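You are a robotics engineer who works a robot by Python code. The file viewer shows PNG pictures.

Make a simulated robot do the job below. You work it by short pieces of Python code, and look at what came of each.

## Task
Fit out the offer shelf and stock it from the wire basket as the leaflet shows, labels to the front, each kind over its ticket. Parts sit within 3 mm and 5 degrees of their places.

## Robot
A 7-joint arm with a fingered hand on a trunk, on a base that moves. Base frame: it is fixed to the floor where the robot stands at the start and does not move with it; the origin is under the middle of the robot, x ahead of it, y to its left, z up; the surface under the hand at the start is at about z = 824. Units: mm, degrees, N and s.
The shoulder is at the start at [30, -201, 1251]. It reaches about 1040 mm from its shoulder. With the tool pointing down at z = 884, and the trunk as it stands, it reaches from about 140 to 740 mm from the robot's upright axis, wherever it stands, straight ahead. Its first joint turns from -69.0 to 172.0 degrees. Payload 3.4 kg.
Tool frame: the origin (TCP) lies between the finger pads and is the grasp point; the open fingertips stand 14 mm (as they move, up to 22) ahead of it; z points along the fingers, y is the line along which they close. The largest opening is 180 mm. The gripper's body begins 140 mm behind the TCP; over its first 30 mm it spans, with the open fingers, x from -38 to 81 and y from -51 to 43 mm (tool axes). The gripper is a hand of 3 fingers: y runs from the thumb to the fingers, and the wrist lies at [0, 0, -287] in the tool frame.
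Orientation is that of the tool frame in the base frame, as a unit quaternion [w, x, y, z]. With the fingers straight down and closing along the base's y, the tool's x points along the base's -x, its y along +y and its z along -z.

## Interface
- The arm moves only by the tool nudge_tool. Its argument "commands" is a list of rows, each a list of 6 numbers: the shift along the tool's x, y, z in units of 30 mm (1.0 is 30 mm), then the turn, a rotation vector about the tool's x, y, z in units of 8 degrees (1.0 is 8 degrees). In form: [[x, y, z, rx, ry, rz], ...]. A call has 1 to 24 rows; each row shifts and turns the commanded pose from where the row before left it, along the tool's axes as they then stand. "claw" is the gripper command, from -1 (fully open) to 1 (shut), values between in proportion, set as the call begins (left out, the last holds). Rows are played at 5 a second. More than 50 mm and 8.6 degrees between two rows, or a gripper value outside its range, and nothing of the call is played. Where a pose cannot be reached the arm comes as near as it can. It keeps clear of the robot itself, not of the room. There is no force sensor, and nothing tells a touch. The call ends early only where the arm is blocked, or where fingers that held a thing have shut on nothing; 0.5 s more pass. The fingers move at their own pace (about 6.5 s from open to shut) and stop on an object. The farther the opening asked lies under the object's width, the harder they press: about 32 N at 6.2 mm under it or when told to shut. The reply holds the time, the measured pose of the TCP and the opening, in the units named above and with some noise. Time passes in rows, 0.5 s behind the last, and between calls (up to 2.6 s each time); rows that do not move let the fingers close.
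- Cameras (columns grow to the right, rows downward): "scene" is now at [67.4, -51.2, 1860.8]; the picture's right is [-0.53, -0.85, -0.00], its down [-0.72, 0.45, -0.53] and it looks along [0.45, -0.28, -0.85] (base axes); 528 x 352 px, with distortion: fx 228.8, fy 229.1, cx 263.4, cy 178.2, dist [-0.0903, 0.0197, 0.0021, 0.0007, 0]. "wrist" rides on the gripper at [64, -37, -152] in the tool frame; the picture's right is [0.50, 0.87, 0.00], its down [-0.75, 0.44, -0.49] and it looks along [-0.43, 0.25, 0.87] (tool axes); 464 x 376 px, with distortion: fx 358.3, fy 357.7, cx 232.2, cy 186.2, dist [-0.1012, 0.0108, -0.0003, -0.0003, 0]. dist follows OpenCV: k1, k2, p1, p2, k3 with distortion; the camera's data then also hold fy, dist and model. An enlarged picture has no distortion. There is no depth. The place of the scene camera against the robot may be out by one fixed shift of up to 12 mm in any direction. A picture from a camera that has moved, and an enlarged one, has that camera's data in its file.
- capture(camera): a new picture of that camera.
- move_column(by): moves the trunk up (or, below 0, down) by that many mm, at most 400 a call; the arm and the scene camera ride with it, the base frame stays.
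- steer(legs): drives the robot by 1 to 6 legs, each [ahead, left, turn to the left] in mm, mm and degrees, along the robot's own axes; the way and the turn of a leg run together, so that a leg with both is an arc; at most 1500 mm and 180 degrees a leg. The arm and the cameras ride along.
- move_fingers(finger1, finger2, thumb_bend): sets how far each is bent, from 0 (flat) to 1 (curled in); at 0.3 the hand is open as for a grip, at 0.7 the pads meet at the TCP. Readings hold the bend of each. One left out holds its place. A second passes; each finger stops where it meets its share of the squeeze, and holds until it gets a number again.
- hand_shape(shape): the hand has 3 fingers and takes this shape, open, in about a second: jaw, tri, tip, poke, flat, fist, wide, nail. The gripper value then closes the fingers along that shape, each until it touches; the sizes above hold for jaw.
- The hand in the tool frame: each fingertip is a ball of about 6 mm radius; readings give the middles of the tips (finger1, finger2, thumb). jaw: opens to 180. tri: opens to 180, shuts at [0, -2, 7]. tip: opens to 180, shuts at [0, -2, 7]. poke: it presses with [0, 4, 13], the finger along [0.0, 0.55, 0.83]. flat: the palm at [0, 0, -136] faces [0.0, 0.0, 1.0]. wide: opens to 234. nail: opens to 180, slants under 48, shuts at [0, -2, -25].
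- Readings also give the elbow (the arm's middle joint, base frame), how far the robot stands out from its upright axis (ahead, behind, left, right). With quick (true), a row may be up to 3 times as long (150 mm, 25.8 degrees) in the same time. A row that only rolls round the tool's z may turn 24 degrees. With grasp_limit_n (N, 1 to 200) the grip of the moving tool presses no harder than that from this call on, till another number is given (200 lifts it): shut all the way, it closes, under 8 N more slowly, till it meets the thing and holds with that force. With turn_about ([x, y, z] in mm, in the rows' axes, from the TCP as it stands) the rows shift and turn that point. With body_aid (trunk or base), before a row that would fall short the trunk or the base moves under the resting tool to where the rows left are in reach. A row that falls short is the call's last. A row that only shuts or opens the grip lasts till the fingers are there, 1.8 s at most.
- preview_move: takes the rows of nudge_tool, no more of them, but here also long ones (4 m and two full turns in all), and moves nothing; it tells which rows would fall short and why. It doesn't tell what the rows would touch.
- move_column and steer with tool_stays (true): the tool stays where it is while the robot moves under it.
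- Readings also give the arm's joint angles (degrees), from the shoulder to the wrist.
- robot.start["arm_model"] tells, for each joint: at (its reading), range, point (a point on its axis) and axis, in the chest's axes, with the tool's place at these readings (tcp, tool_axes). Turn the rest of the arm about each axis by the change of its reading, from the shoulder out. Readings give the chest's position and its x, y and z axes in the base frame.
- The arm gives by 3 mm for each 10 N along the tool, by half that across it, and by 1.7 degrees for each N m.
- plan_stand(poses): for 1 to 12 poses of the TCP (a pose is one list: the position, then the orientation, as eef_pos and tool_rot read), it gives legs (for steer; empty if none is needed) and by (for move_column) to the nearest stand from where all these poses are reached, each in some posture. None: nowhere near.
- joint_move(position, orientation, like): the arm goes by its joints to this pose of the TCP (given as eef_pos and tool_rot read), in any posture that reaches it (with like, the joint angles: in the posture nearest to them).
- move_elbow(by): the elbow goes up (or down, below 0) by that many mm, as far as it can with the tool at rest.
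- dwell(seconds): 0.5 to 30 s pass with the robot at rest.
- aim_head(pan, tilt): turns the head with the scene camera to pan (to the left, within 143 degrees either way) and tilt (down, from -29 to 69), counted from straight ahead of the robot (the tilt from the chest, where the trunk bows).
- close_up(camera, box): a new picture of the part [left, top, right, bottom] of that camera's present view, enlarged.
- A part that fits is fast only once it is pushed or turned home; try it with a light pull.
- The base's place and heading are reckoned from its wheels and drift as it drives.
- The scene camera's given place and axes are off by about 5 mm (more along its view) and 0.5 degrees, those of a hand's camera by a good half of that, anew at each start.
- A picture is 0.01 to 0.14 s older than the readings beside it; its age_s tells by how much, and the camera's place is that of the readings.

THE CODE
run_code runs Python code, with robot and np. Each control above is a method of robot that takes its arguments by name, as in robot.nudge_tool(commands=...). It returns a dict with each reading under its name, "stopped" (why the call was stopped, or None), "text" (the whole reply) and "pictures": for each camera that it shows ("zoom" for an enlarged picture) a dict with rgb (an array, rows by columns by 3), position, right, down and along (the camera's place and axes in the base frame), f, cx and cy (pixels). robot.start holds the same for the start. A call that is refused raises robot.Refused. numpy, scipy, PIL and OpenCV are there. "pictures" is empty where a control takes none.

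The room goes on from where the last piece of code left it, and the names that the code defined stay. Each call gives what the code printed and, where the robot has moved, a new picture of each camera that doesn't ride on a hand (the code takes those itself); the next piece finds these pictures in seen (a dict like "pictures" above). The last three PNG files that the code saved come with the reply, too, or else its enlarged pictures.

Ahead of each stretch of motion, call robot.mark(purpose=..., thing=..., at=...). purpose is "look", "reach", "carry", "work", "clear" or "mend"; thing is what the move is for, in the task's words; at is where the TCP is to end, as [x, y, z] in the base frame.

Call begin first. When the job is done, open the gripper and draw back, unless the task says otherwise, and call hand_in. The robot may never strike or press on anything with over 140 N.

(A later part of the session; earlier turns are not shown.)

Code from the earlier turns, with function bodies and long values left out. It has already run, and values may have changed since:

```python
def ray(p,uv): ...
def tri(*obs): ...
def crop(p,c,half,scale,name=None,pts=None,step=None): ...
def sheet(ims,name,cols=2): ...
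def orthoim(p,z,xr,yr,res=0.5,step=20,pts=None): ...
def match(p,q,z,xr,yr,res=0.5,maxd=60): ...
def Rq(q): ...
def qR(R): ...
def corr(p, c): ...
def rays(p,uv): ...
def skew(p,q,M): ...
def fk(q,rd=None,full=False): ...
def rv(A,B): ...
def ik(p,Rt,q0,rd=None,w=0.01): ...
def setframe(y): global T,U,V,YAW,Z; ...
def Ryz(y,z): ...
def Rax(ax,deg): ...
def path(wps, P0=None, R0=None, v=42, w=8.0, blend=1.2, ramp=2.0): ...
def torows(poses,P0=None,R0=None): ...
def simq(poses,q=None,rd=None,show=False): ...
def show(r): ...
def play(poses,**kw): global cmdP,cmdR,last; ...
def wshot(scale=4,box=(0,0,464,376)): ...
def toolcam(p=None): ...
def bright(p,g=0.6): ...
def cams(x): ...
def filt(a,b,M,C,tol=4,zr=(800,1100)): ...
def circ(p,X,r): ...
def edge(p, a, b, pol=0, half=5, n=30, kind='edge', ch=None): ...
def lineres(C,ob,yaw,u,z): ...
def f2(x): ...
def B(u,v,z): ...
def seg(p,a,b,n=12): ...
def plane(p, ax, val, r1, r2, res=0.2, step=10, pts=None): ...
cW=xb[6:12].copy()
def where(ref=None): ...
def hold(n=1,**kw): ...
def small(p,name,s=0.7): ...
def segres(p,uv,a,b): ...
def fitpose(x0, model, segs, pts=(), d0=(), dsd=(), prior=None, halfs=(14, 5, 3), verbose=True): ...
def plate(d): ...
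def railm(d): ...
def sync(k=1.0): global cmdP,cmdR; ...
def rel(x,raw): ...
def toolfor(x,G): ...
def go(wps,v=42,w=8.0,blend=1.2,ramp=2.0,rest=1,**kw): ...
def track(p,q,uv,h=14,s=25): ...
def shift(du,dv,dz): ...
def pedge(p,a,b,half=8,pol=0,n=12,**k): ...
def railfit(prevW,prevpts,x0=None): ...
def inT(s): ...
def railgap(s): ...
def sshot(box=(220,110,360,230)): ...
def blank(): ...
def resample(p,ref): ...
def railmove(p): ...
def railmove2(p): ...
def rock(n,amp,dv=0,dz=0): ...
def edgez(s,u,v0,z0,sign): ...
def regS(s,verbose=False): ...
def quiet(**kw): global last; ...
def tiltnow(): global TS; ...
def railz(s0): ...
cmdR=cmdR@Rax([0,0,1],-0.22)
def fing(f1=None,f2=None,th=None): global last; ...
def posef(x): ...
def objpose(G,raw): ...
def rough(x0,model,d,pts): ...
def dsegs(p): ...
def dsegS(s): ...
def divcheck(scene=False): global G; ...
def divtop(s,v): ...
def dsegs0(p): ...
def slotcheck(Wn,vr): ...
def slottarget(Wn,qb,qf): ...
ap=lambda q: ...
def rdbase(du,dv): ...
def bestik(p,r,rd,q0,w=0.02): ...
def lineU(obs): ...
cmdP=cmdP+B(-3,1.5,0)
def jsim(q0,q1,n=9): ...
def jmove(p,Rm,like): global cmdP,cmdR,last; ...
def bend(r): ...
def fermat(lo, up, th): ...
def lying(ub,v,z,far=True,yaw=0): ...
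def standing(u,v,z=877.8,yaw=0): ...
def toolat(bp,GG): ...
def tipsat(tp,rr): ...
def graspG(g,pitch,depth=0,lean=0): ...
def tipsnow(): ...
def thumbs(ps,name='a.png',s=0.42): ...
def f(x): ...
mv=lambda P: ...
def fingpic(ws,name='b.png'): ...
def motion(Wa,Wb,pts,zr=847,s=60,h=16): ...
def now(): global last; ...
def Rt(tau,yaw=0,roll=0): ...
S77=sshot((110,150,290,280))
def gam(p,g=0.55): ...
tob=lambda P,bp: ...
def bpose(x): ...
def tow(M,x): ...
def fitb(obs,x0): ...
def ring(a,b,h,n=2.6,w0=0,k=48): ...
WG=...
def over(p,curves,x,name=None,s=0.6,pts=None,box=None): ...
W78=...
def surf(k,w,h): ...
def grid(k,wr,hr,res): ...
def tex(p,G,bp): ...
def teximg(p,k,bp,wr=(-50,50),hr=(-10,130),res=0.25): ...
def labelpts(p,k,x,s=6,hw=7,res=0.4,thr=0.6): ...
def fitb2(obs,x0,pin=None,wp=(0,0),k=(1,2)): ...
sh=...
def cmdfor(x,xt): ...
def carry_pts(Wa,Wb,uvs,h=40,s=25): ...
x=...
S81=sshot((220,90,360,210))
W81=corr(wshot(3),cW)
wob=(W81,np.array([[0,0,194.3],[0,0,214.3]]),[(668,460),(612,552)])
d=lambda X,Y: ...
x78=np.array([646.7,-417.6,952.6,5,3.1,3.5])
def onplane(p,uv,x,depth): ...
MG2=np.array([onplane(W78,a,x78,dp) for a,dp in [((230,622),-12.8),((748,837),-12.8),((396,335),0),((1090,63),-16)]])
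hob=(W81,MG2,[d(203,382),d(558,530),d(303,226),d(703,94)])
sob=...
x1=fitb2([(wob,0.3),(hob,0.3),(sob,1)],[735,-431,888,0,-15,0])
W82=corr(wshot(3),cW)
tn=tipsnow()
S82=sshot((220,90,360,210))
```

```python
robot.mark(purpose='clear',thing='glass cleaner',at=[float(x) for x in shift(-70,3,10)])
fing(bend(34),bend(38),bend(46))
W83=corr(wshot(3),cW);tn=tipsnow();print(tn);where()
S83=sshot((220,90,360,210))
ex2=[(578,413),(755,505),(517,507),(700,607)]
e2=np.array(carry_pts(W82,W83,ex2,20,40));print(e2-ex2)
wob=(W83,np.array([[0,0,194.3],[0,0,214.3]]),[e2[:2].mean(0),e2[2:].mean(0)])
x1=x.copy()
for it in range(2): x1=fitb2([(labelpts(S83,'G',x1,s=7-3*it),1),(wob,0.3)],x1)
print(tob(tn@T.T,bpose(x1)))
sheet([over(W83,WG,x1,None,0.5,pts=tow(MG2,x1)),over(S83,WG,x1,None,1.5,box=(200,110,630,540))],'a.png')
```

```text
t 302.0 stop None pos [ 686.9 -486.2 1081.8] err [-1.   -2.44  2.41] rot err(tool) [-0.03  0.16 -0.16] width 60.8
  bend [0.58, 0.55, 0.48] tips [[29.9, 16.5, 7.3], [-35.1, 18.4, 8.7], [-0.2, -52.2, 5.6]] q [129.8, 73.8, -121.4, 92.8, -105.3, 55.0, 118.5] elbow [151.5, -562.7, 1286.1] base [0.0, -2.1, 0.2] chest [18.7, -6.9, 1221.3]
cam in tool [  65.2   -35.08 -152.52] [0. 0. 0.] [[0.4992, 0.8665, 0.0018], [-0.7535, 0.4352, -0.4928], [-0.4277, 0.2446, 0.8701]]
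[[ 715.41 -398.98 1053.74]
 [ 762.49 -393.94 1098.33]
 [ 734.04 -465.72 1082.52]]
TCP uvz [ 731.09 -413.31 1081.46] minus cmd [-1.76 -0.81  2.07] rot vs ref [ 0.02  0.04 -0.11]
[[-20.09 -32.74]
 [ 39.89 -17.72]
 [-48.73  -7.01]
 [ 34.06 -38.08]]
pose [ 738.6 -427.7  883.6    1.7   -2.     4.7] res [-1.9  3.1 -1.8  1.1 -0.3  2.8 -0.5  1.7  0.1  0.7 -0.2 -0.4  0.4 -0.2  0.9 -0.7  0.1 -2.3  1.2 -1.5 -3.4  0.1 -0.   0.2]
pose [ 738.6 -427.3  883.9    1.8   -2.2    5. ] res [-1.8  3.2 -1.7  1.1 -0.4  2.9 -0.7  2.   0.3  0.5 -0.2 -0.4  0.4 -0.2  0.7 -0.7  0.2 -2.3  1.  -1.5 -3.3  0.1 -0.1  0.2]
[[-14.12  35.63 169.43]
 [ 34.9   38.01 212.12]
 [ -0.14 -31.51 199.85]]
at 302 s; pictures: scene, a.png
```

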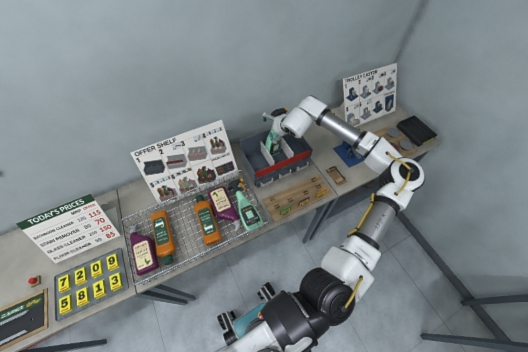

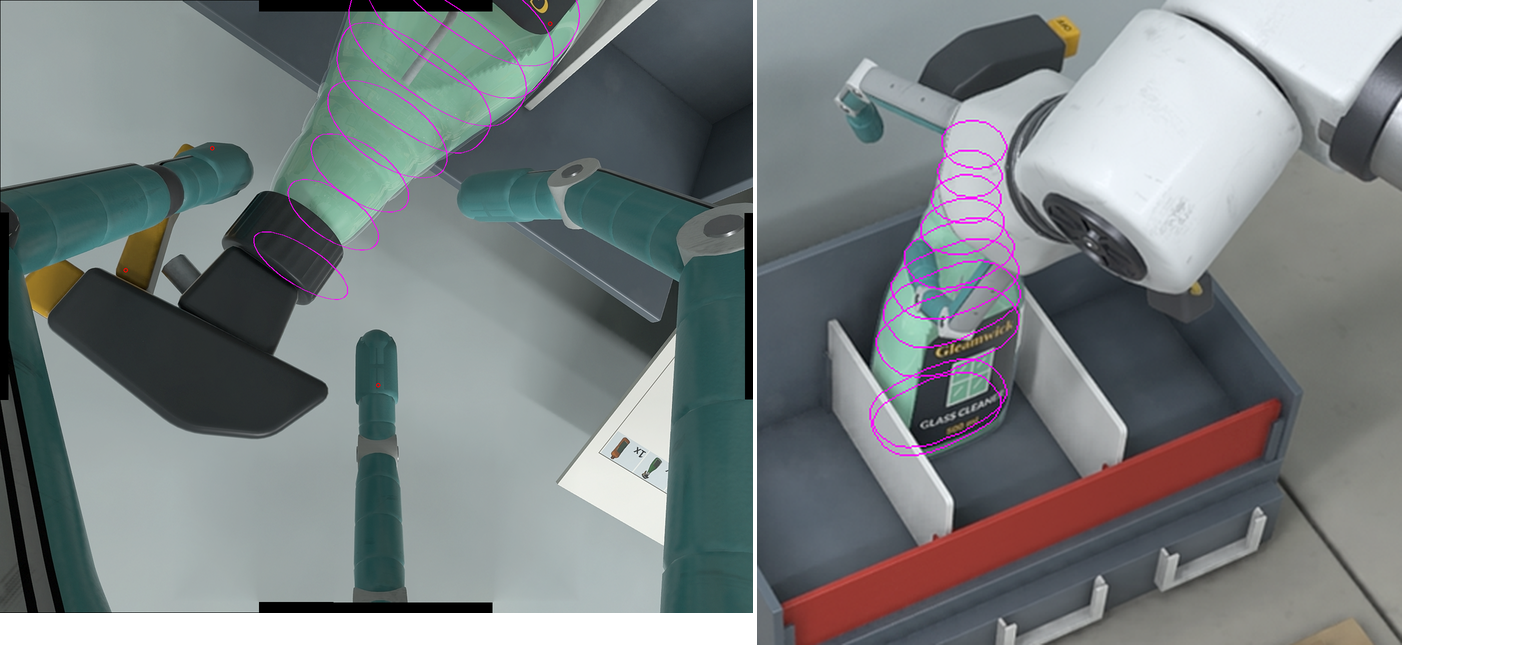

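```python
wob=(W83,np.array([[0,0,194.3],[0,0,214.3]]),[(596,443),(534,543)])
hob=(W83,MG2[[0,1,3]],[(180,536),(656,784),(1100,66)])
for it in range(2): x1=fitb2([(labelpts(S83,'G',x1,s=5),1),(wob,0.3),(hob,0.3)],x1)
print(tob(tn@T.T,bpose(x1)))
sheet([over(W83,WG,x1,None,0.5,pts=tow(MG2,x1)),over(S83,WG,x1,None,1.5,box=(200,110,630,540),pts=np.r_[tow(MG2,x1),sh])],'a.png')
```

```text
pose [ 731.1 -421.3  889.     5.9    1.1    6. ] res [ 0.  -1.1 -3.1  0.4 -0.6 -1.7  0.9  0.1  0.1  0.1  0.6  0.4 -0.3  0.4  0.3  0.3  0.5  0.5 -0.4 -0.2  0.4  0.7  4.1  0.4  0.2 -0.4 -0.8 -0.7  0.   0.7 -2.
  0.3]
pose [ 731.1 -421.4  889.     5.8    1.1    5.9] res [-0.  -1.1 -3.2  0.4 -0.6 -1.4  0.8  0.1  0.1 -0.1  0.7  0.5 -0.2  0.3  0.3  0.3  0.5  0.6 -0.4 -0.3  0.4  0.7  4.   0.3  0.2 -0.4 -0.8 -0.7  0.   0.7 -2.
  0.3]
[[-16.36  40.5  161.17]
 [ 30.14  45.2  206.41]
 [ -5.39 -24.52 196.96]]
at 302 s; pictures: a.png
```

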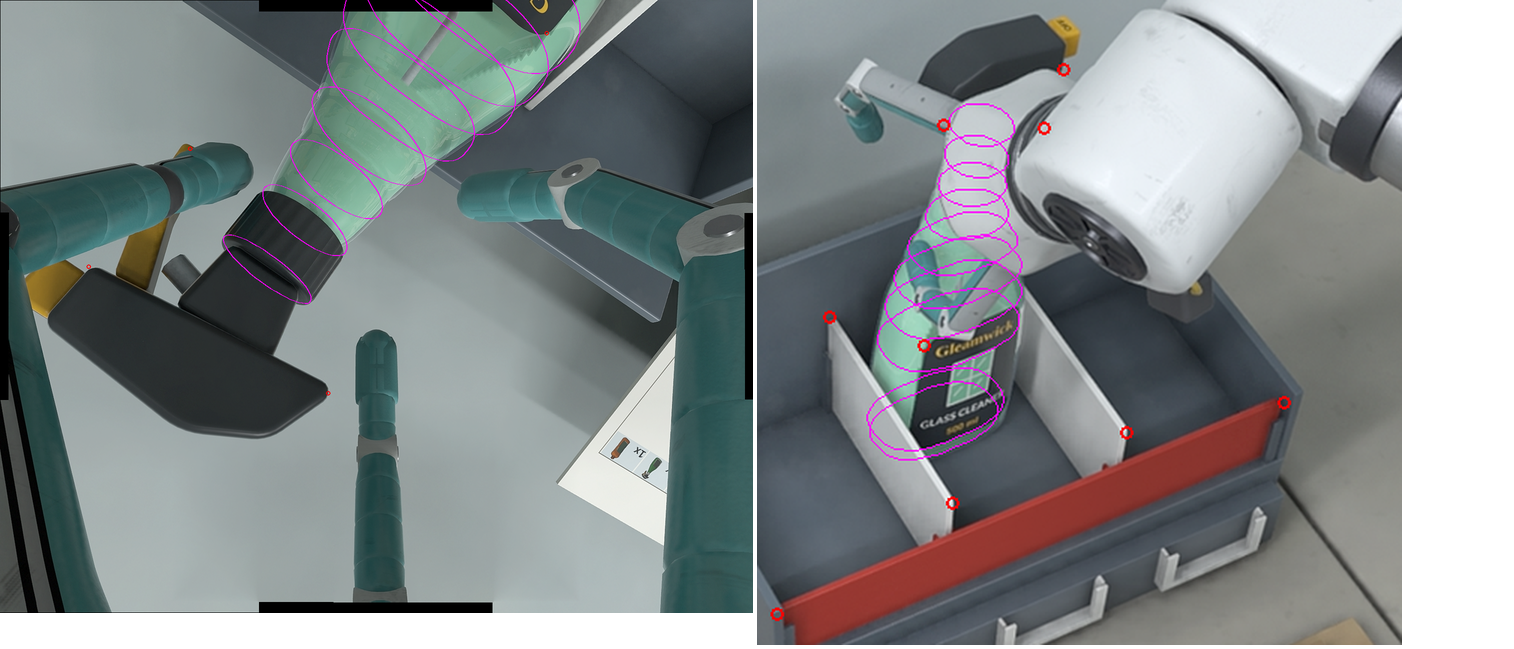

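```python
robot.mark(purpose='mend',thing='glass cleaner',at=[float(x) for x in B(728,-401,1062)])
fing(0.685,0.685,bend(43))
Rn=Rt(50,3,-3)
print(rv(cmdR,Rn))
go([(B(731,-401,1077),None),(B(728,-400.5,1061),Rn)],v=6,w=2,rest=1)
W84=corr(wshot(3),cW);tn=tipsnow();print(tn);where()
S84=sshot((220,90,360,210))
x2=np.array([731,-421.5,883,0,0,5])
sheet([over(W84,WG,x2,None,0.6,pts=tow(MG2,x2)),over(S84,WG,x2,None,1.5,box=(200,110,630,540),pts=np.r_[tow(MG2,x2),sh])],'a.png')
```

```text
t 303.4 stop None pos [ 686.8 -486.  1082. ] err [-1.1  -2.24  2.61] rot err(tool) [-0.07  0.15 -0.27] width 29.7
  bend [0.7, 0.68, 0.55] tips [[6.4, 2.7, 7.4], [-10.3, 5.3, 6.4], [0.3, -40.5, 6.9]] q [129.8, 73.8, -121.4, 92.8, -105.2, 55.0, 118.5] elbow [151.5, -562.7, 1286.1] base [0.0, -2.1, 0.2] chest [18.6, -6.8, 1221.3]
[-4.69 -5.27 -1.25]
t 305.6 stop None pos [ 683.7 -473.5 1063.6] err [-0.57 -2.17  2.6 ] rot err(tool) [ 0.09  0.23 -0.13] width 34.4
  bend [0.68, 0.68, 0.54] tips [[11.1, 6.1, 7.0], [-9.3, 4.6, 7.3], [-0.2, -43.4, 8.2]] q [127.2, 78.5, -121.1, 96.8, -107.0, 46.7, 117.0] elbow [127.9, -574.7, 1266.6] base [0.0, -2.1, 0.2] chest [18.4, -7.5, 1221.3]
cam in tool [  64.93  -35.88 -150.45] [0. 0. 0.] [[0.4996, 0.8662, 0.0018], [-0.7547, 0.4362, -0.49], [-0.4253, 0.2435, 0.8718]]
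[[ 726.14 -396.81 1048.37]
 [ 739.57 -396.76 1063.8 ]
 [ 736.81 -445.31 1058.99]]
TCP uvz [ 728.24 -402.07 1061.68] minus cmd [ 0.24 -1.57  0.68] rot vs ref [ 0.23  0.27 -0.1 ]
at 306 s; pictures: scene, a.png
```

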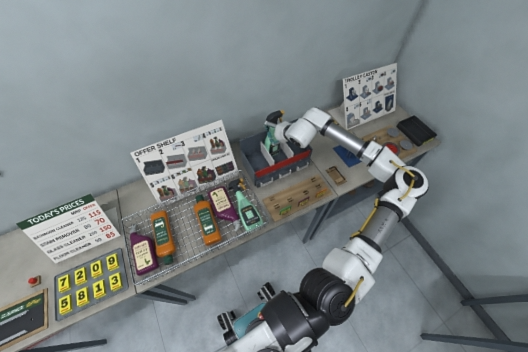

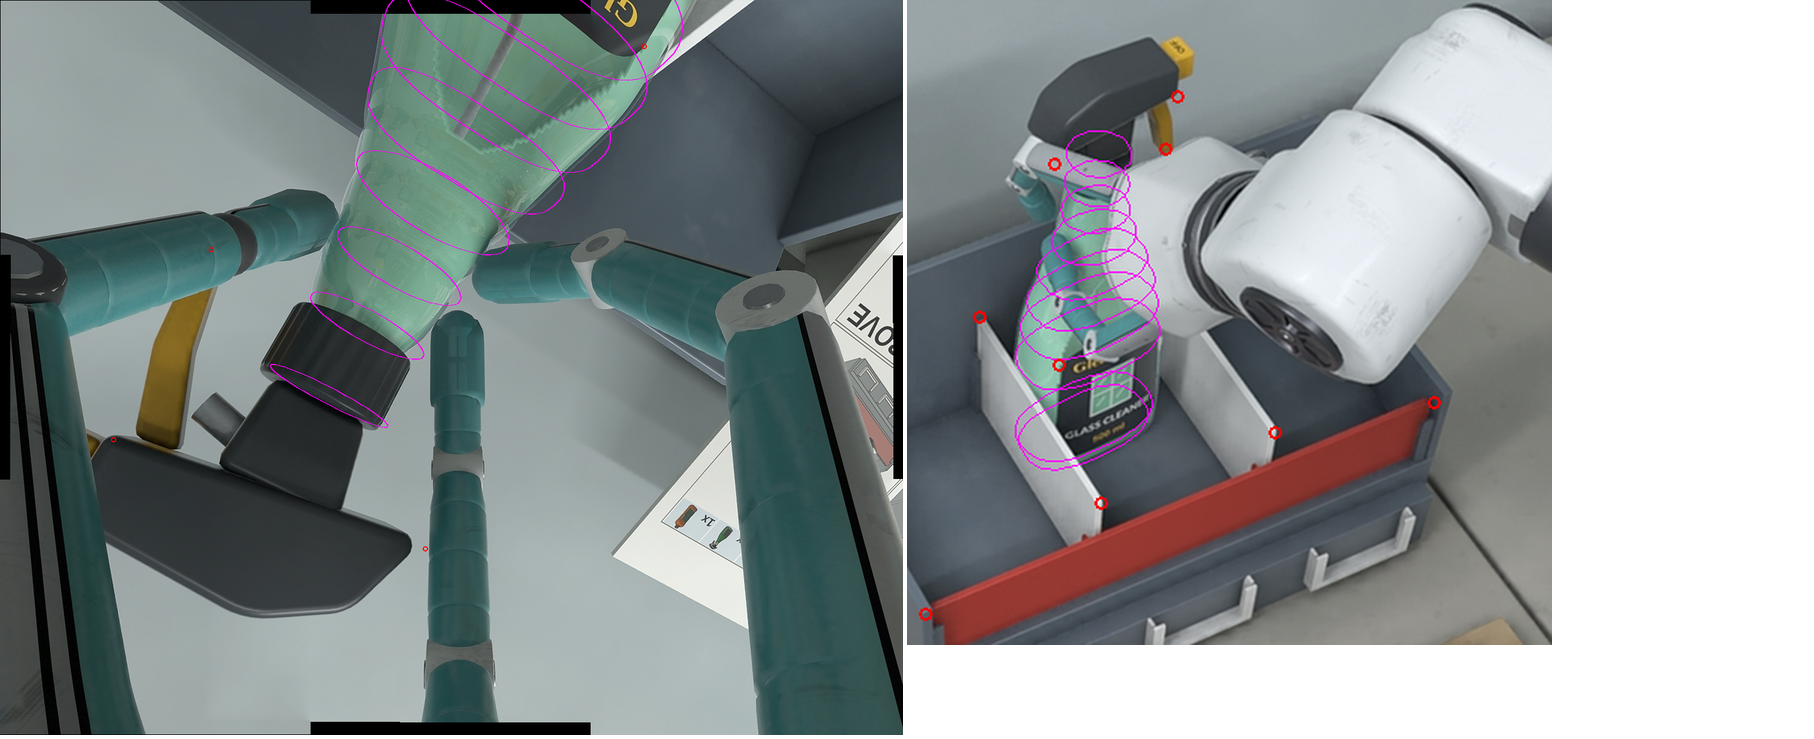

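```python
RC=np.array([[0,0,194.3],[0,0,214.3]])
wob=(W84,RC,[(587.5,560),(533,666)])
hob=(W84,MG2[[0,1]],[(183,727),(685,908)])
sob=(S84,MG2[[2]],[(370.7,210)])
for it in range(2): x2=fitb2([(labelpts(S84,'G',x2,s=6,thr=0.75),1),(wob,0.3),(hob,0.3),(sob,1)],x2)
print(tob(tn@T.T,bpose(x2)))
sheet([over(W84,WG,x2,None,0.5,pts=tow(MG2,x2)),over(S84,WG,x2,None,1.5,box=(200,110,630,540),pts=np.r_[tow(MG2,x2),sh])],'a.png')
```

```text
pose [ 731.3 -422.2  883.5    0.3    1.3    4.6] res [-0.3 -0.8 -0.6 -0.7  0.1 -0.  -0.3  0.2 -0.4 -0.   0.3  0.5 -0.1 -0.1  0.5  0.7  2.6 -3.4  0.2 -1.3 -0.4  1.1 -0.1  0.6  0.7 -5. ]
pose [ 731.3 -422.2  883.5    0.3    1.3    4.5] res [-0.3 -0.9 -0.5 -0.8  0.1  0.  -0.3  0.2 -0.4 -0.1  0.3  0.5 -0.2 -0.   0.5  0.7  2.6 -3.4  0.2 -1.3 -0.4  1.2 -0.1  0.6  0.8 -5. ]
[[ -6.94  26.58 164.61]
 [  6.09  25.65 180.36]
 [ -0.34 -22.55 175.64]]
at 306 s; pictures: a.png
```

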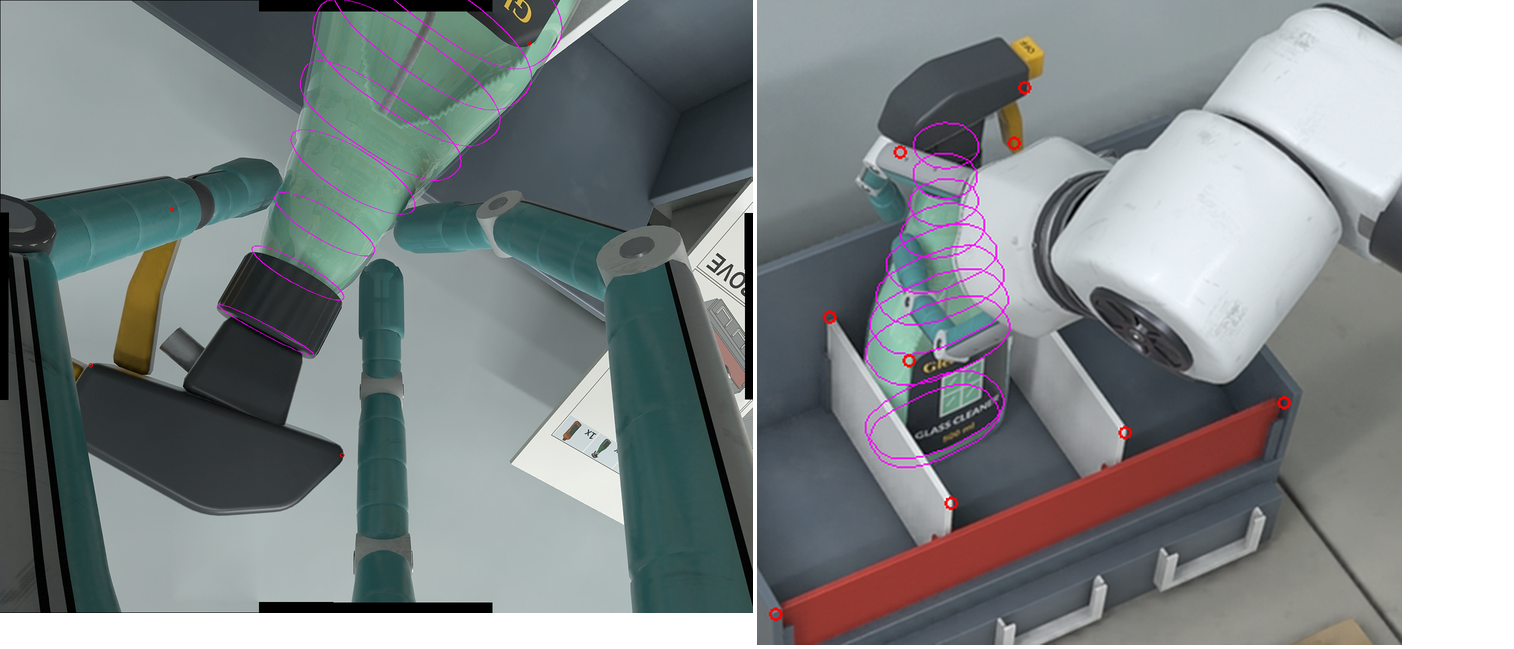

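```python
robot.mark(purpose='mend',thing='glass cleaner',at=[float(x) for x in shift(6,-8,0)])
hold(1,claw=1)
P0=cmdP.copy();Rn=Rax(Z,-3.5)@cmdR
go([(P0+B(0.5,-1,5.5),None),(P0+B(6,-8,5.5),Rn)],v=3.5,w=1.5,rest=1)
W85=corr(wshot(3),cW);tn=tipsnow();print(tn);where()
S85=sshot((220,90,360,210))
ex=[(493,508),(682,612),(437,613),(630,718),(183,727),(685,908)]
e2=np.array(carry_pts(W84,W85,ex,30,45));print(e2-ex)
x3=x2+[5,-8,3,0,0,-3.5]
for it in range(2): x3=fitb2([(labelpts(S85,'G',x3,s=6,thr=0.75),1),((W85,RC,[e2[:2].mean(0),e2[2:4].mean(0)]),0.3),((W85,MG2[:2],e2[4:]),0.3)],x3)
print(tob(tn@T.T,bpose(x3)))
sheet([over(W85,WG,x3,None,0.5,pts=tow(MG2,x3)),over(S85,WG,x3,None,1.5,box=(200,110,630,540),pts=np.r_[tow(MG2,x3),sh])],'a.png')
```

```text
t 306.4 stop None pos [ 683.1 -472.9 1062.4] err [-1.17 -1.57  1.4 ] rot err(tool) [ 0.09  0.33 -0.13] width 35.8
  bend [0.69, 0.7, 0.53] tips [[5.4, 4.1, 7.9], [-4.0, 2.2, 8.6], [0.1, -44.1, 6.6]] q [127.2, 78.5, -121.1, 96.8, -106.9, 46.7, 117.0] elbow [131.7, -571.2, 1262.2] base [0.0, -2.1, 0.2] chest [18.4, -7.3, 1221.3]
t 308.5 stop None pos [ 689.6 -481.7 1066.9] err [ 0.16 -1.81  0.4 ] rot err(tool) [ 0.08  0.34 -0.22] width 33.4
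  bend [0.7, 0.72, 0.54] tips [[3.9, 2.7, 7.0], [-1.0, 0.9, 4.7], [0.2, -37.0, 4.6]] q [127.2, 77.4, -120.5, 96.1, -109.3, 48.7, 121.3] elbow [133.8, -566.7, 1264.8] base [0.0, -2.1, 0.2] chest [19.2, -8.6, 1220.6]
cam in tool [  65.47  -37.72 -151.64] [0. 0. 0.] [[0.5006, 0.8657, -0.0021], [-0.7546, 0.4351, -0.4911], [-0.4242, 0.2473, 0.8711]]
[[ 736.33 -408.56 1057.69]
 [ 737.75 -410.07 1063.  ]
 [ 736.68 -447.96 1064.26]]
TCP uvz [ 733.52 -410.82 1065.34] minus cmd [-0.48 -2.32 -1.16] rot vs ref [-0.01  0.43 -0.26]
[[21.01 -1.01]
 [ 4.97 42.94]
 [21.04  4.07]
 [28.37  0.46]
 [21.51 11.95]
 [-0.94 44.61]]
pose [ 730.6 -428.5  888.3    0.6    2.9    7. ] res [-1.3 -3.2  0.  -1.5 -1.9 -2.7  0.6  0.9 -1.3 -0.3  0.8  2.   0.1  1.1  0.3  1.9  2.  -5.4 -4.1  2.4 -2.5  1.5  1.7 -8.3]
pose [ 730.7 -427.4  888.5    0.9    2.4    8.9] res [-0.2 -2.1 -1.1 -3.2  0.7 -1.2 -2.  -2.4  0.8  1.3 -1.9  0.1  1.   2.6 -0.1  1.2  0.   2.   2.8 -5.2 -3.5  2.9 -3.1  1.3  2.3 -7.1]
[[  1.54  20.36 169.11]
 [  2.49  18.73 174.49]
 [ -4.53 -18.51 176.03]]
at 309 s; pictures: scene, a.png
```

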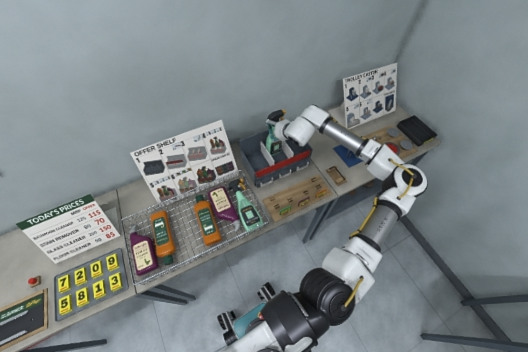

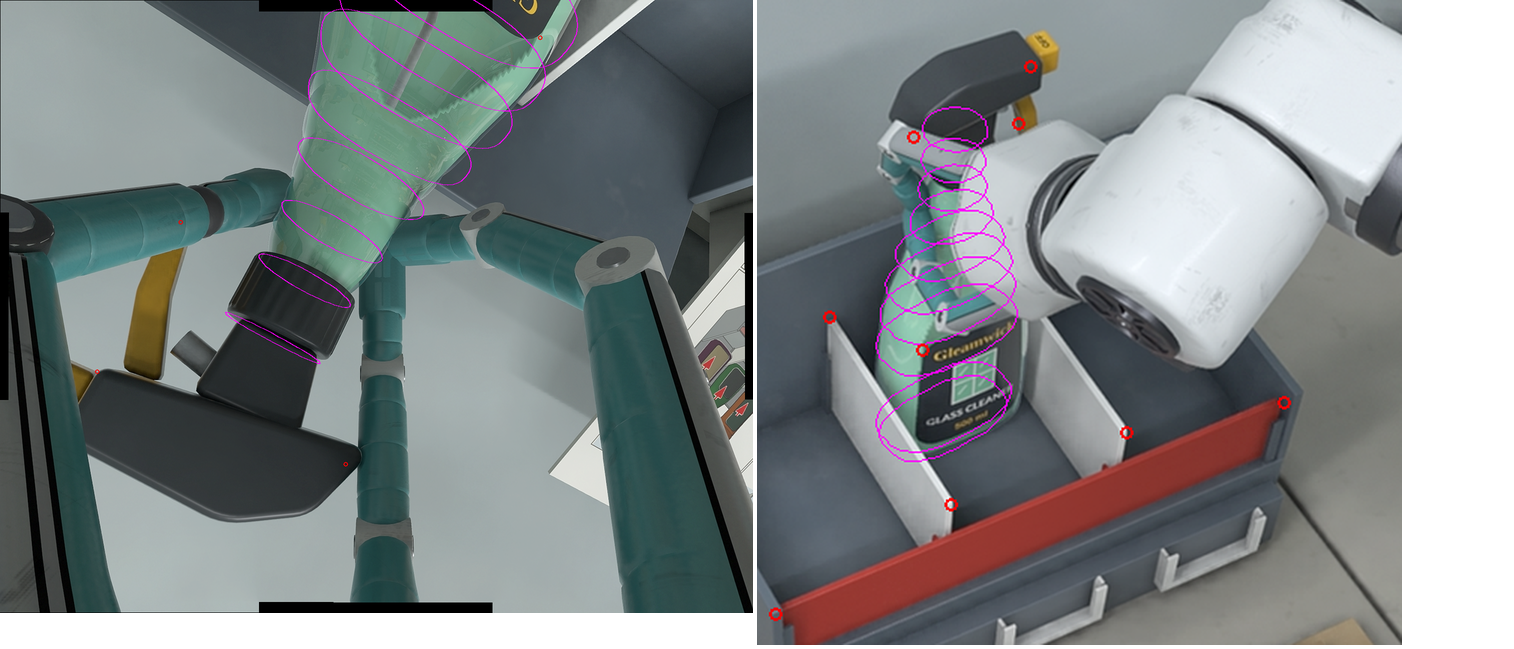

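```python
e2=np.array([(514,506),(708,607),(457,617),(658,718),(204,738),(722,910)],float)
x3=x2+[5,-8,3,0,0,-3.5]
for it in range(2): x3=fitb2([(labelpts(S85,'G',x3,s=6,thr=0.75),1),((W85,RC,[e2[:2].mean(0),e2[2:4].mean(0)]),0.3),((W85,MG2[:2],e2[4:]),0.3)],x3)
print(tob(tn@T.T,bpose(x3)))
sheet([over(W85,WG,x3,None,0.5,pts=tow(MG2,x3)),over(S85,WG,x3,None,1.5,box=(200,110,630,540),pts=np.r_[tow(MG2,x3),sh])],'a.png')
```

```text
pose [ 735.  -433.4  886.3   -1.1    0.3    2.1] res [-0.9 -1.1 -0.2 -0.6 -0.8 -0.7  0.3  0.1 -0.3  0.1  0.1  0.1  0.4  0.4  0.5  0.6  1.9 -2.8 -0.1 -1.2 -0.5  1.  -0.3  0.7]
pose [ 734.8 -433.6  886.2   -1.1    0.1    1.7] res [-1.2 -1.5 -0.7 -0.9 -1.1 -1.8  0.1 -0.3 -0.3 -0.3  0.4  0.4 -0.1  0.4  0.1  0.2  0.6  0.6 -0.  -0.   0.7  0.9  2.  -3.3 -0.1 -1.5 -1.1  0.8  0.2  0.8]
[[  2.02  21.65 171.89]
 [  3.39  19.99 177.18]
 [  1.21 -17.86 177.71]]
at 309 s; pictures: a.png
```

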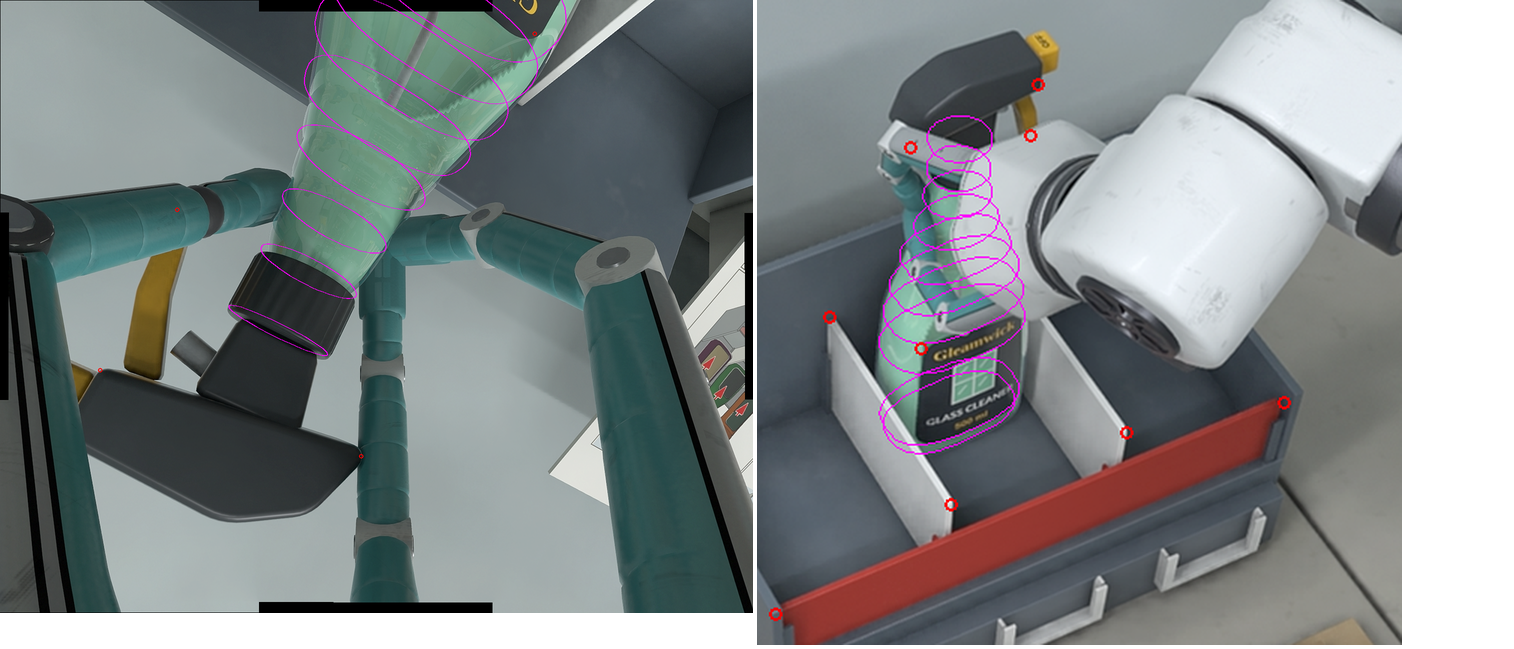

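```python
go([(shift(2.5,2,-1),None),(shift(2.5,1.5,-4.5),None)],v=2.5,rest=0,blend=0.5)
robot.mark(purpose='clear',thing='glass cleaner',at=[float(x) for x in shift(-70,3,0)])
hold(1,claw=0.12)
W86=corr(wshot(3),cW);tn=tipsnow();print(tn);where()
S86=sshot((220,90,360,210))
x4=np.array([737,-431.5,883.5,0,1.2,1.5])
print(tob(tn@T.T,bpose(x4)))
sheet([over(W86,WG,x4,None,0.5,pts=tow(MG2,x4)),over(S86,WG,x4,None,1.5,box=(200,110,630,540),pts=np.r_[tow(MG2,x4),sh])],'a.png')
```

```text
t 309.8 stop None pos [ 691.3 -479.8 1064.3] err [-0.78 -1.15  2.3 ] rot err(tool) [ 0.23  0.29 -0.16] width 33.4
  bend [0.7, 0.72, 0.54] tips [[3.9, 2.7, 7.0], [-1.0, 0.9, 4.7], [0.2, -37.0, 4.6]] q [126.6, 76.8, -120.4, 95.9, -109.7, 48.3, 121.9] elbow [138.9, -568.6, 1268.7] base [0.0, -2.1, 0.2] chest [19.0, -8.5, 1220.6]
t 312.3 stop None pos [ 691.5 -480.3 1065.5] err [-0.58 -1.65  3.5 ] rot err(tool) [ 0.28  0.33 -0.31] width 79.3
  bend [0.53, 0.53, 0.52] tips [[38.6, 23.3, 6.8], [-39.4, 23.0, 7.2], [0.6, -47.8, 6.9]] q [126.4, 76.7, -120.4, 95.8, -109.7, 48.2, 121.8] elbow [138.9, -568.6, 1268.7] base [0.0, -2.1, 0.2] chest [18.5, -7.2, 1220.8]
cam in tool [  66.2   -36.67 -151.53] [0. 0. 0.] [[0.4992, 0.8665, -0.0018], [-0.7553, 0.4341, -0.4911], [-0.4247, 0.2465, 0.8711]]
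[[ 715.28 -386.9  1028.23]
 [ 766.17 -384.19 1087.27]
 [ 739.39 -456.41 1061.19]]
TCP uvz [ 734.94 -408.36 1063.32] minus cmd [-1.56 -1.36  1.32] rot vs ref [ 0.21  0.41 -0.26]
[[-23.57  45.16 144.26]
 [ 26.13  46.53 204.37]
 [ -1.99 -24.96 177.68]]
at 312 s; pictures: scene, a.png
```

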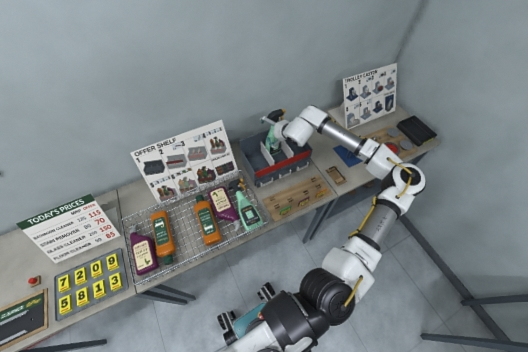

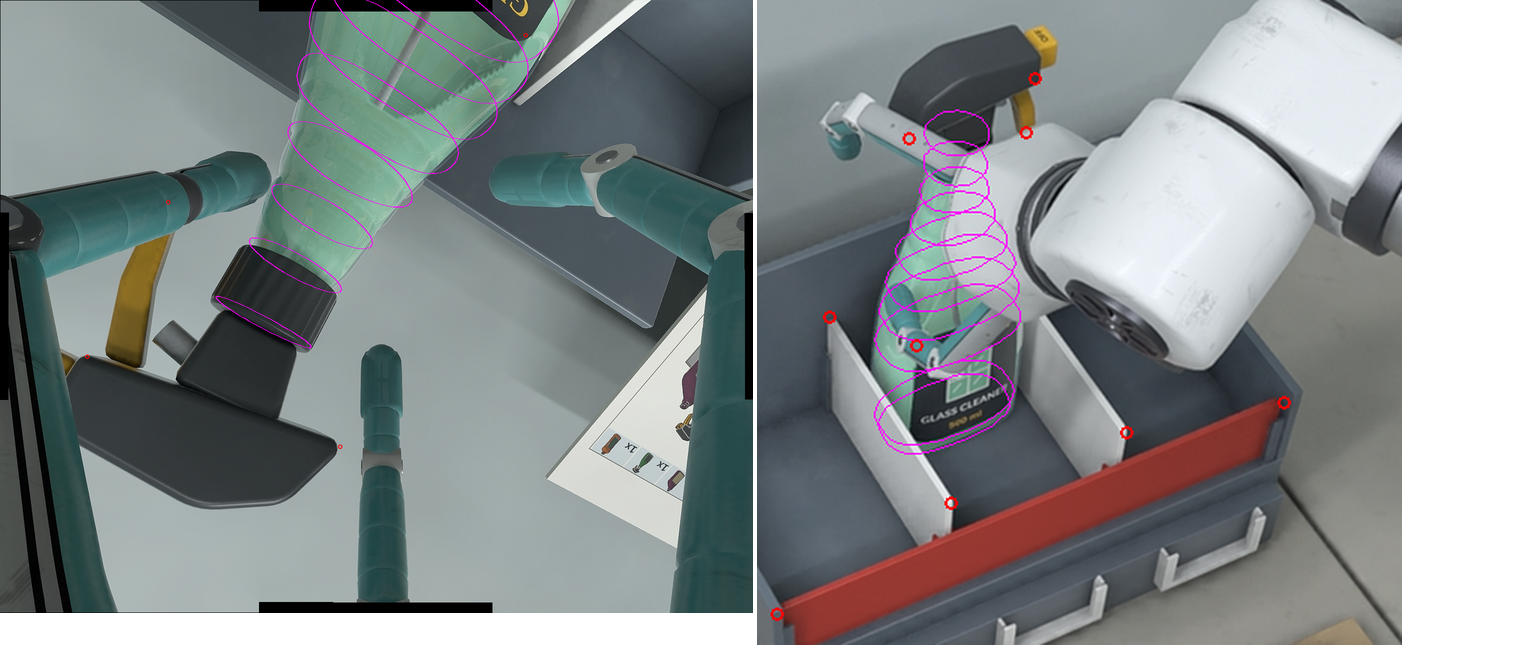

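```python
robot.mark(purpose='reach',thing='bathroom cleaner',at=[float(x) for x in B(665,29.5,854)])
wps=[(shift(-25,-2.5,0),None,12),(shift(-75,-2,5),None,25),(B(630,-300,1075),Rt(35,0)),(B(645,-30,990),Rt(3,-3)),(B(665,30,925),Rt(-5,-3.5)),(B(665,30,898),None,15)]
ps=path(wps,v=40,w=6,blend=1.5);print(simq(ps),len(ps))
play(ps)
fing(0.69,0.69,bend(52))
W87=corr(wshot(3),cW);tn=tipsnow();print(tn);where()
SB=sshot((110,160,290,290))
sheet([plane(W87,2,847,(570,720),(-70,80),res=0.25,pts=[(a,b,6) for a,b,c in tn]),plane(W87,2,865.5,(570,720),(-70,80),res=0.25)],'a.png')
```

```text
(array([  98.99,   13.49, -113.37,   50.06,  -67.64,   81.06,  131.85]), np.float64(0.0), 26) 21
t 316.9 stop None pos [664.  -38.8 897.3] err [-0.66 -2.11 -0.7 ] rot err(tool) [0.08 0.28 0.06] width 79.3
  bend [0.53, 0.53, 0.52] tips [[38.6, 23.3, 6.8], [-39.4, 23.0, 7.2], [0.3, -45.7, 7.7]] q [100.2, 13.5, -115.3, 51.4, -66.0, 80.5, 132.4] elbow [416.4, -262.6, 1253.2] base [0.0, -2.1, 0.2] chest [21.0, -3.0, 1220.4]
t 318.0 stop None pos [664.2 -39.3 897.4] err [-0.46 -2.61 -0.6 ] rot err(tool) [0.07 0.17 0.06] width 43.0
  bend [0.69, 0.69, 0.49] tips [[7.8, 3.9, 7.3], [-8.1, 5.0, 6.3], [-0.1, -52.7, 7.1]] q [100.3, 13.5, -115.3, 51.4, -66.0, 80.4, 132.5] elbow [416.4, -262.6, 1253.2] base [0.0, -2.1, 0.2] chest [20.8, -3.2, 1220.3]
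cam in tool [  64.64  -36.69 -151.04] [0. 0. 0.] [[0.5001, 0.8658, 0.0014], [-0.7543, 0.4366, -0.4904], [-0.4253, 0.2442, 0.8715]]
[[655.8   31.82 889.83]
 [671.77  31.94 889.38]
 [660.19 -25.16 889.5 ]]
TCP uvz [663.98  27.43 896.41] minus cmd [-1.02 -2.57 -1.59] rot vs ref [0.18 0.2  0.05]
at 318 s; pictures: scene, a.png
```

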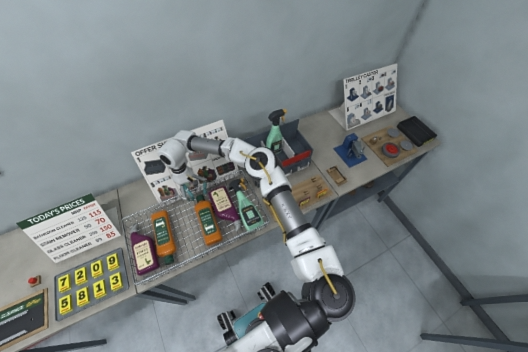

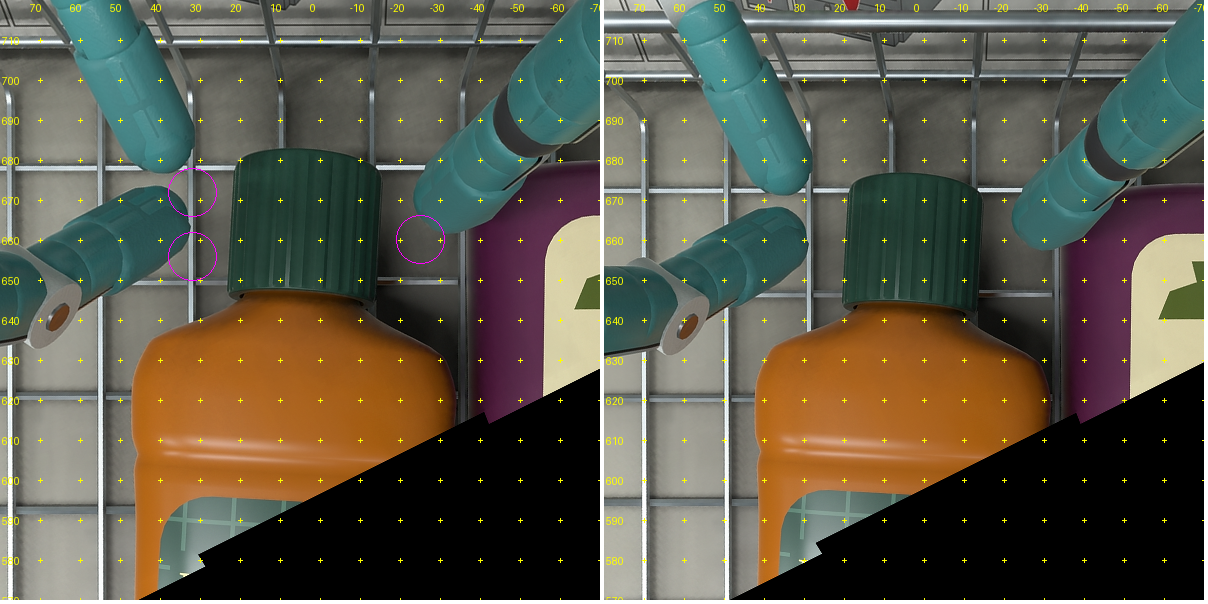

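```python
go([(shift(-2,0.7,-41.5),None)],v=10,rest=0)
p,r=where()
hold(1,claw=1)
last=robot.dwell(seconds=0.5);print(last['time_s'],last['width'],last['bend'],last['fingertips'])
W88=corr(wshot(3),cW);tn=tipsnow();print(tn);where()
sheet([plane(W88,2,848,(590,720),(-70,80),res=0.25,pts=[(a,b,6) for a,b,c in tn]),plane(W88,2,867,(590,720),(-70,80),res=0.25)],'a.png')
```

```text
t 319.8 stop None pos [660.7 -38.7 857. ] err [-2.04 -2.91  0.5 ] rot err(tool) [0.08 0.28 0.06] width 43.3
  bend [0.69, 0.69, 0.49] tips [[7.8, 3.9, 7.3], [-8.1, 5.0, 6.3], [-0.1, -52.7, 7.1]] q [96.9, 13.1, -116.0, 50.5, -67.2, 77.5, 132.2] elbow [415.3, -262.3, 1233.2] base [0.0, -2.1, 0.2] chest [20.9, -3.1, 1220.3]
TCP uvz [663.11  28.38 856.15] minus cmd [ 0.11 -2.32 -0.35] rot vs ref [0.23 0.22 0.08]
t 321.2 stop None pos [660.7 -38.8 857.2] err [-2.04 -3.01  0.7 ] rot err(tool) [-0.04  0.18  0.05] width 32.3
  bend [0.71, 0.71, 0.53] tips [[2.1, 0.7, 8.0], [-3.4, 2.4, 7.0], [0.4, -39.8, 5.6]] q [96.9, 13.1, -115.9, 50.6, -67.2, 77.4, 132.2] elbow [415.3, -262.3, 1233.2] base [0.0, -2.1, 0.2] chest [20.9, -3.2, 1220.3]
321.7 32.3 [0.71, 0.71, 0.53] [[2.8, 2.0, 6.5], [-3.4, 2.4, 7.0], [0.4, -39.8, 5.6]]
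cam in tool [  63.57  -35.66 -150.14] [0. 0. 0.] [[0.499, 0.8667, 0.001], [-0.7532, 0.4342, -0.494], [-0.4286, 0.2457, 0.8694]]
[[658.85  31.08 849.23]
 [665.    31.1  848.18]
 [658.76 -10.79 849.96]]
TCP uvz [662.09  28.88 855.46] minus cmd [-0.91 -1.82 -1.04] rot vs ref [0.06 0.12 0.02]
at 322 s; pictures: scene, a.png
```

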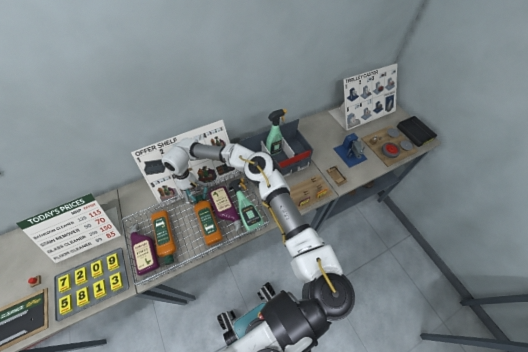

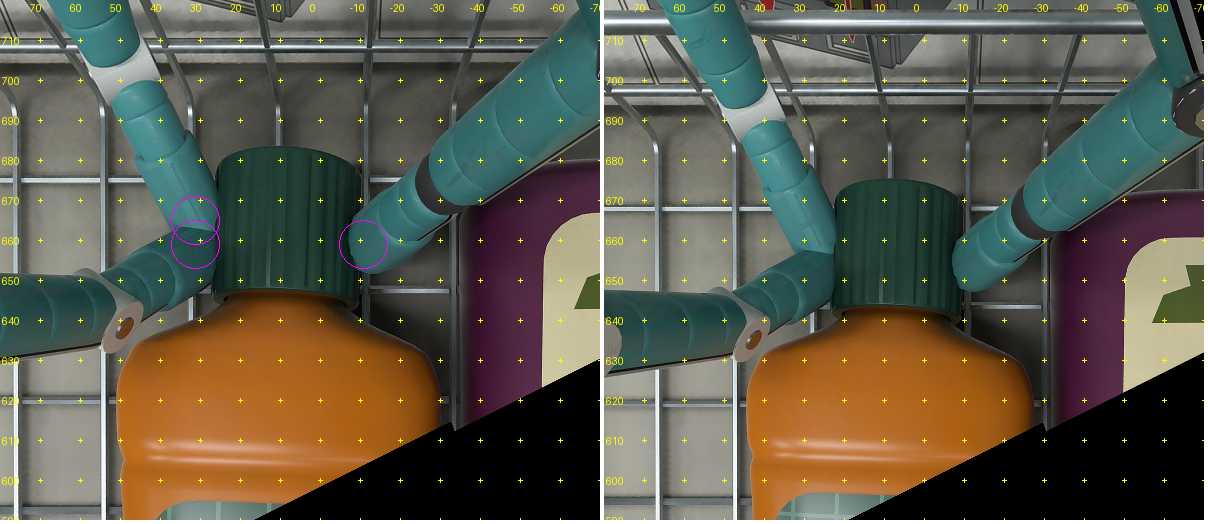

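```python
robot.mark(purpose='carry',thing='bathroom cleaner',at=[float(x) for x in B(740,-303,1110)])
wps=[(B(646,31,931),Rt(0,-3)),(B(613,33,994),Rt(8,-2)),(B(574,35,1038),Rt(18,0)),(B(555,34,1057),Rt(25,4),14),(B(556,28,1080),Rt(28,6),14),(B(565,-10,1150),Rt(30,8))]
ps=path(wps,v=26,w=5);print(simq(ps),len(ps))
play(ps)
W89=corr(wshot(3),cW);tn=tipsnow();print(tn);where()
small(gam(W89,0.8),'a.png',0.6)
```

```text
(array([ 134.68,   36.92, -110.17,  107.37,  -84.33,   73.66,  156.11]), np.float64(0.0), 5) 17
t 325.7 stop None pos [ 563.1  -68.  1150.2] err [ 1.94 -1.52  0.2 ] rot err(tool) [ 0.06  0.32 -0.25] width 31.1
  bend [0.7, 0.72, 0.53] tips [[6.3, 0.4, 8.9], [0.5, 2.5, 5.8], [0.4, -39.8, 5.6]] q [136.0, 35.2, -111.7, 106.2, -82.8, 73.0, 155.6] elbow [285.5, -397.7, 1440.3] base [0.0, -2.1, 0.2] chest [18.9, -3.9, 1219.8]
cam in tool [  64.33  -35.94 -153.  ] [0.03 0.05 0.08] [[0.4992, 0.8664, 0.0005], [-0.7563, 0.4361, -0.4877], [-0.4229, 0.243, 0.873]]
[[ 564.81  -10.69 1139.54]
 [ 568.     -8.09 1145.08]
 [ 573.92  -49.97 1145.51]]
TCP uvz [ 565.96  -10.88 1150.39] minus cmd [ 0.96 -0.88  0.39] rot vs ref [ 0.22  0.52 -0.19]
at 326 s; pictures: scene, a.png
```

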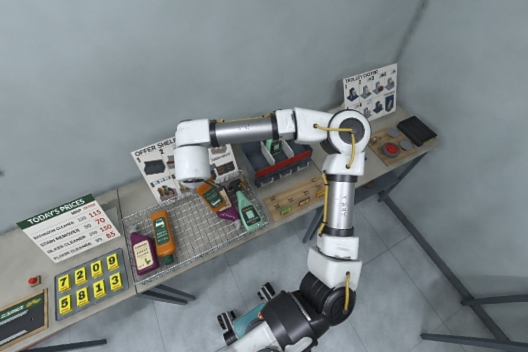

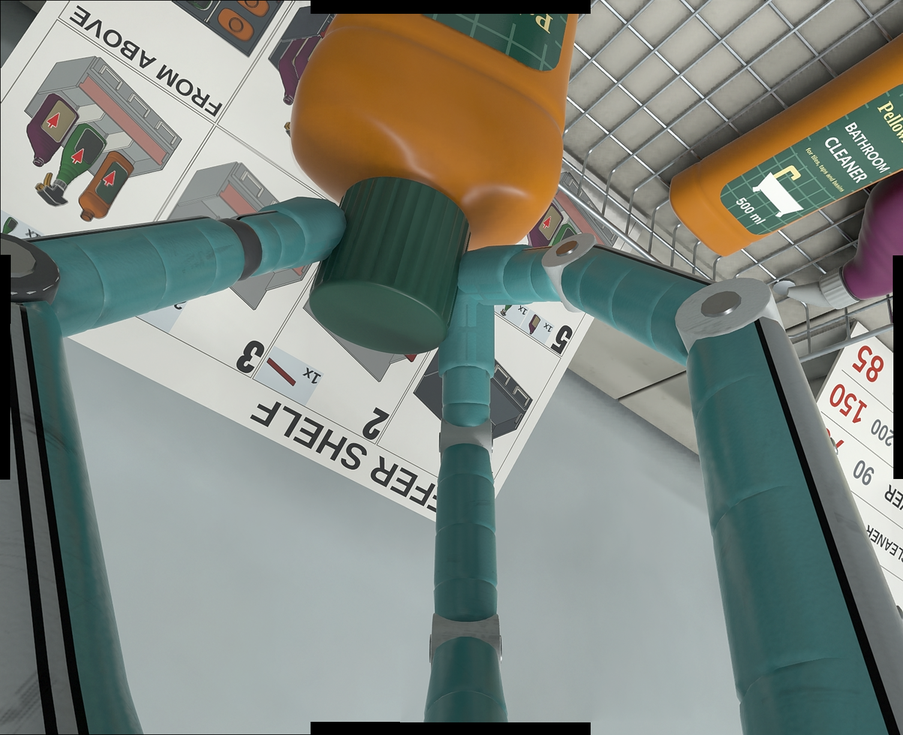

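```python
wps=[(B(580,-110,1185),Rt(30,5)),(B(620,-265,1192),Rt(30,1)),(B(680,-303,1190),Rt(30,0))]
ps=path(wps,v=32,w=5,ramp=3,blend=2);print(simq(ps),len(ps))
play(ps+[ps[-1]])
W90=corr(wshot(3),cW);tn=tipsnow();print(tn);where()
S90=sshot((220,90,360,210))
bpO=lying(434,18.5,847.5,True,-3.8)
sheet([teximg(S77,'O',bpO,hr=(-10,200),res=0.33),teximg(W87,'O',bpO,hr=(-10,200),res=0.33),teximg(S90,'O',bpose([680,-325,958,0,0,0]),hr=(-10,200),res=0.33)],'a.png',3)
crop(gam(W90),(700,330),(300,330),1.4,'b.png',step=50);small(S90,'c.png',1.0)
```

```text
(array([ 137.47,   61.04, -117.01,   86.41,  -84.53,   77.5 ,  118.37]), np.float64(0.0), 17) 14
t 329.4 stop None pos [ 647.1 -372.5 1190.4] err [ 0.83 -2.98  0.4 ] rot err(tool) [ 0.33  0.05 -0.13] width 31.1
  bend [0.7, 0.72, 0.53] tips [[6.3, 0.4, 8.9], [0.5, 2.5, 5.8], [0.4, -39.8, 5.6]] q [138.0, 60.2, -116.8, 87.2, -84.9, 78.3, 119.6] elbow [198.8, -517.6, 1364.4] base [0.0, -2.1, 0.2] chest [19.5, -8.1, 1220.8]
cam in tool [  65.48  -36.78 -152.19] [0.02 0.02 0.02] [[0.5005, 0.8658, -0.0024], [-0.7535, 0.4342, -0.4936], [-0.4263, 0.2489, 0.8697]]
[[ 678.73 -304.78 1179.17]
 [ 682.2  -302.65 1184.74]
 [ 682.24 -344.95 1185.12]]
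TCP uvz [ 679.74 -305.14 1190.03] minus cmd [-0.26 -2.14  0.03] rot vs ref [ 0.14  0.   -0.17]
at 330 s; pictures: scene, a.png, b.png, c.png
```

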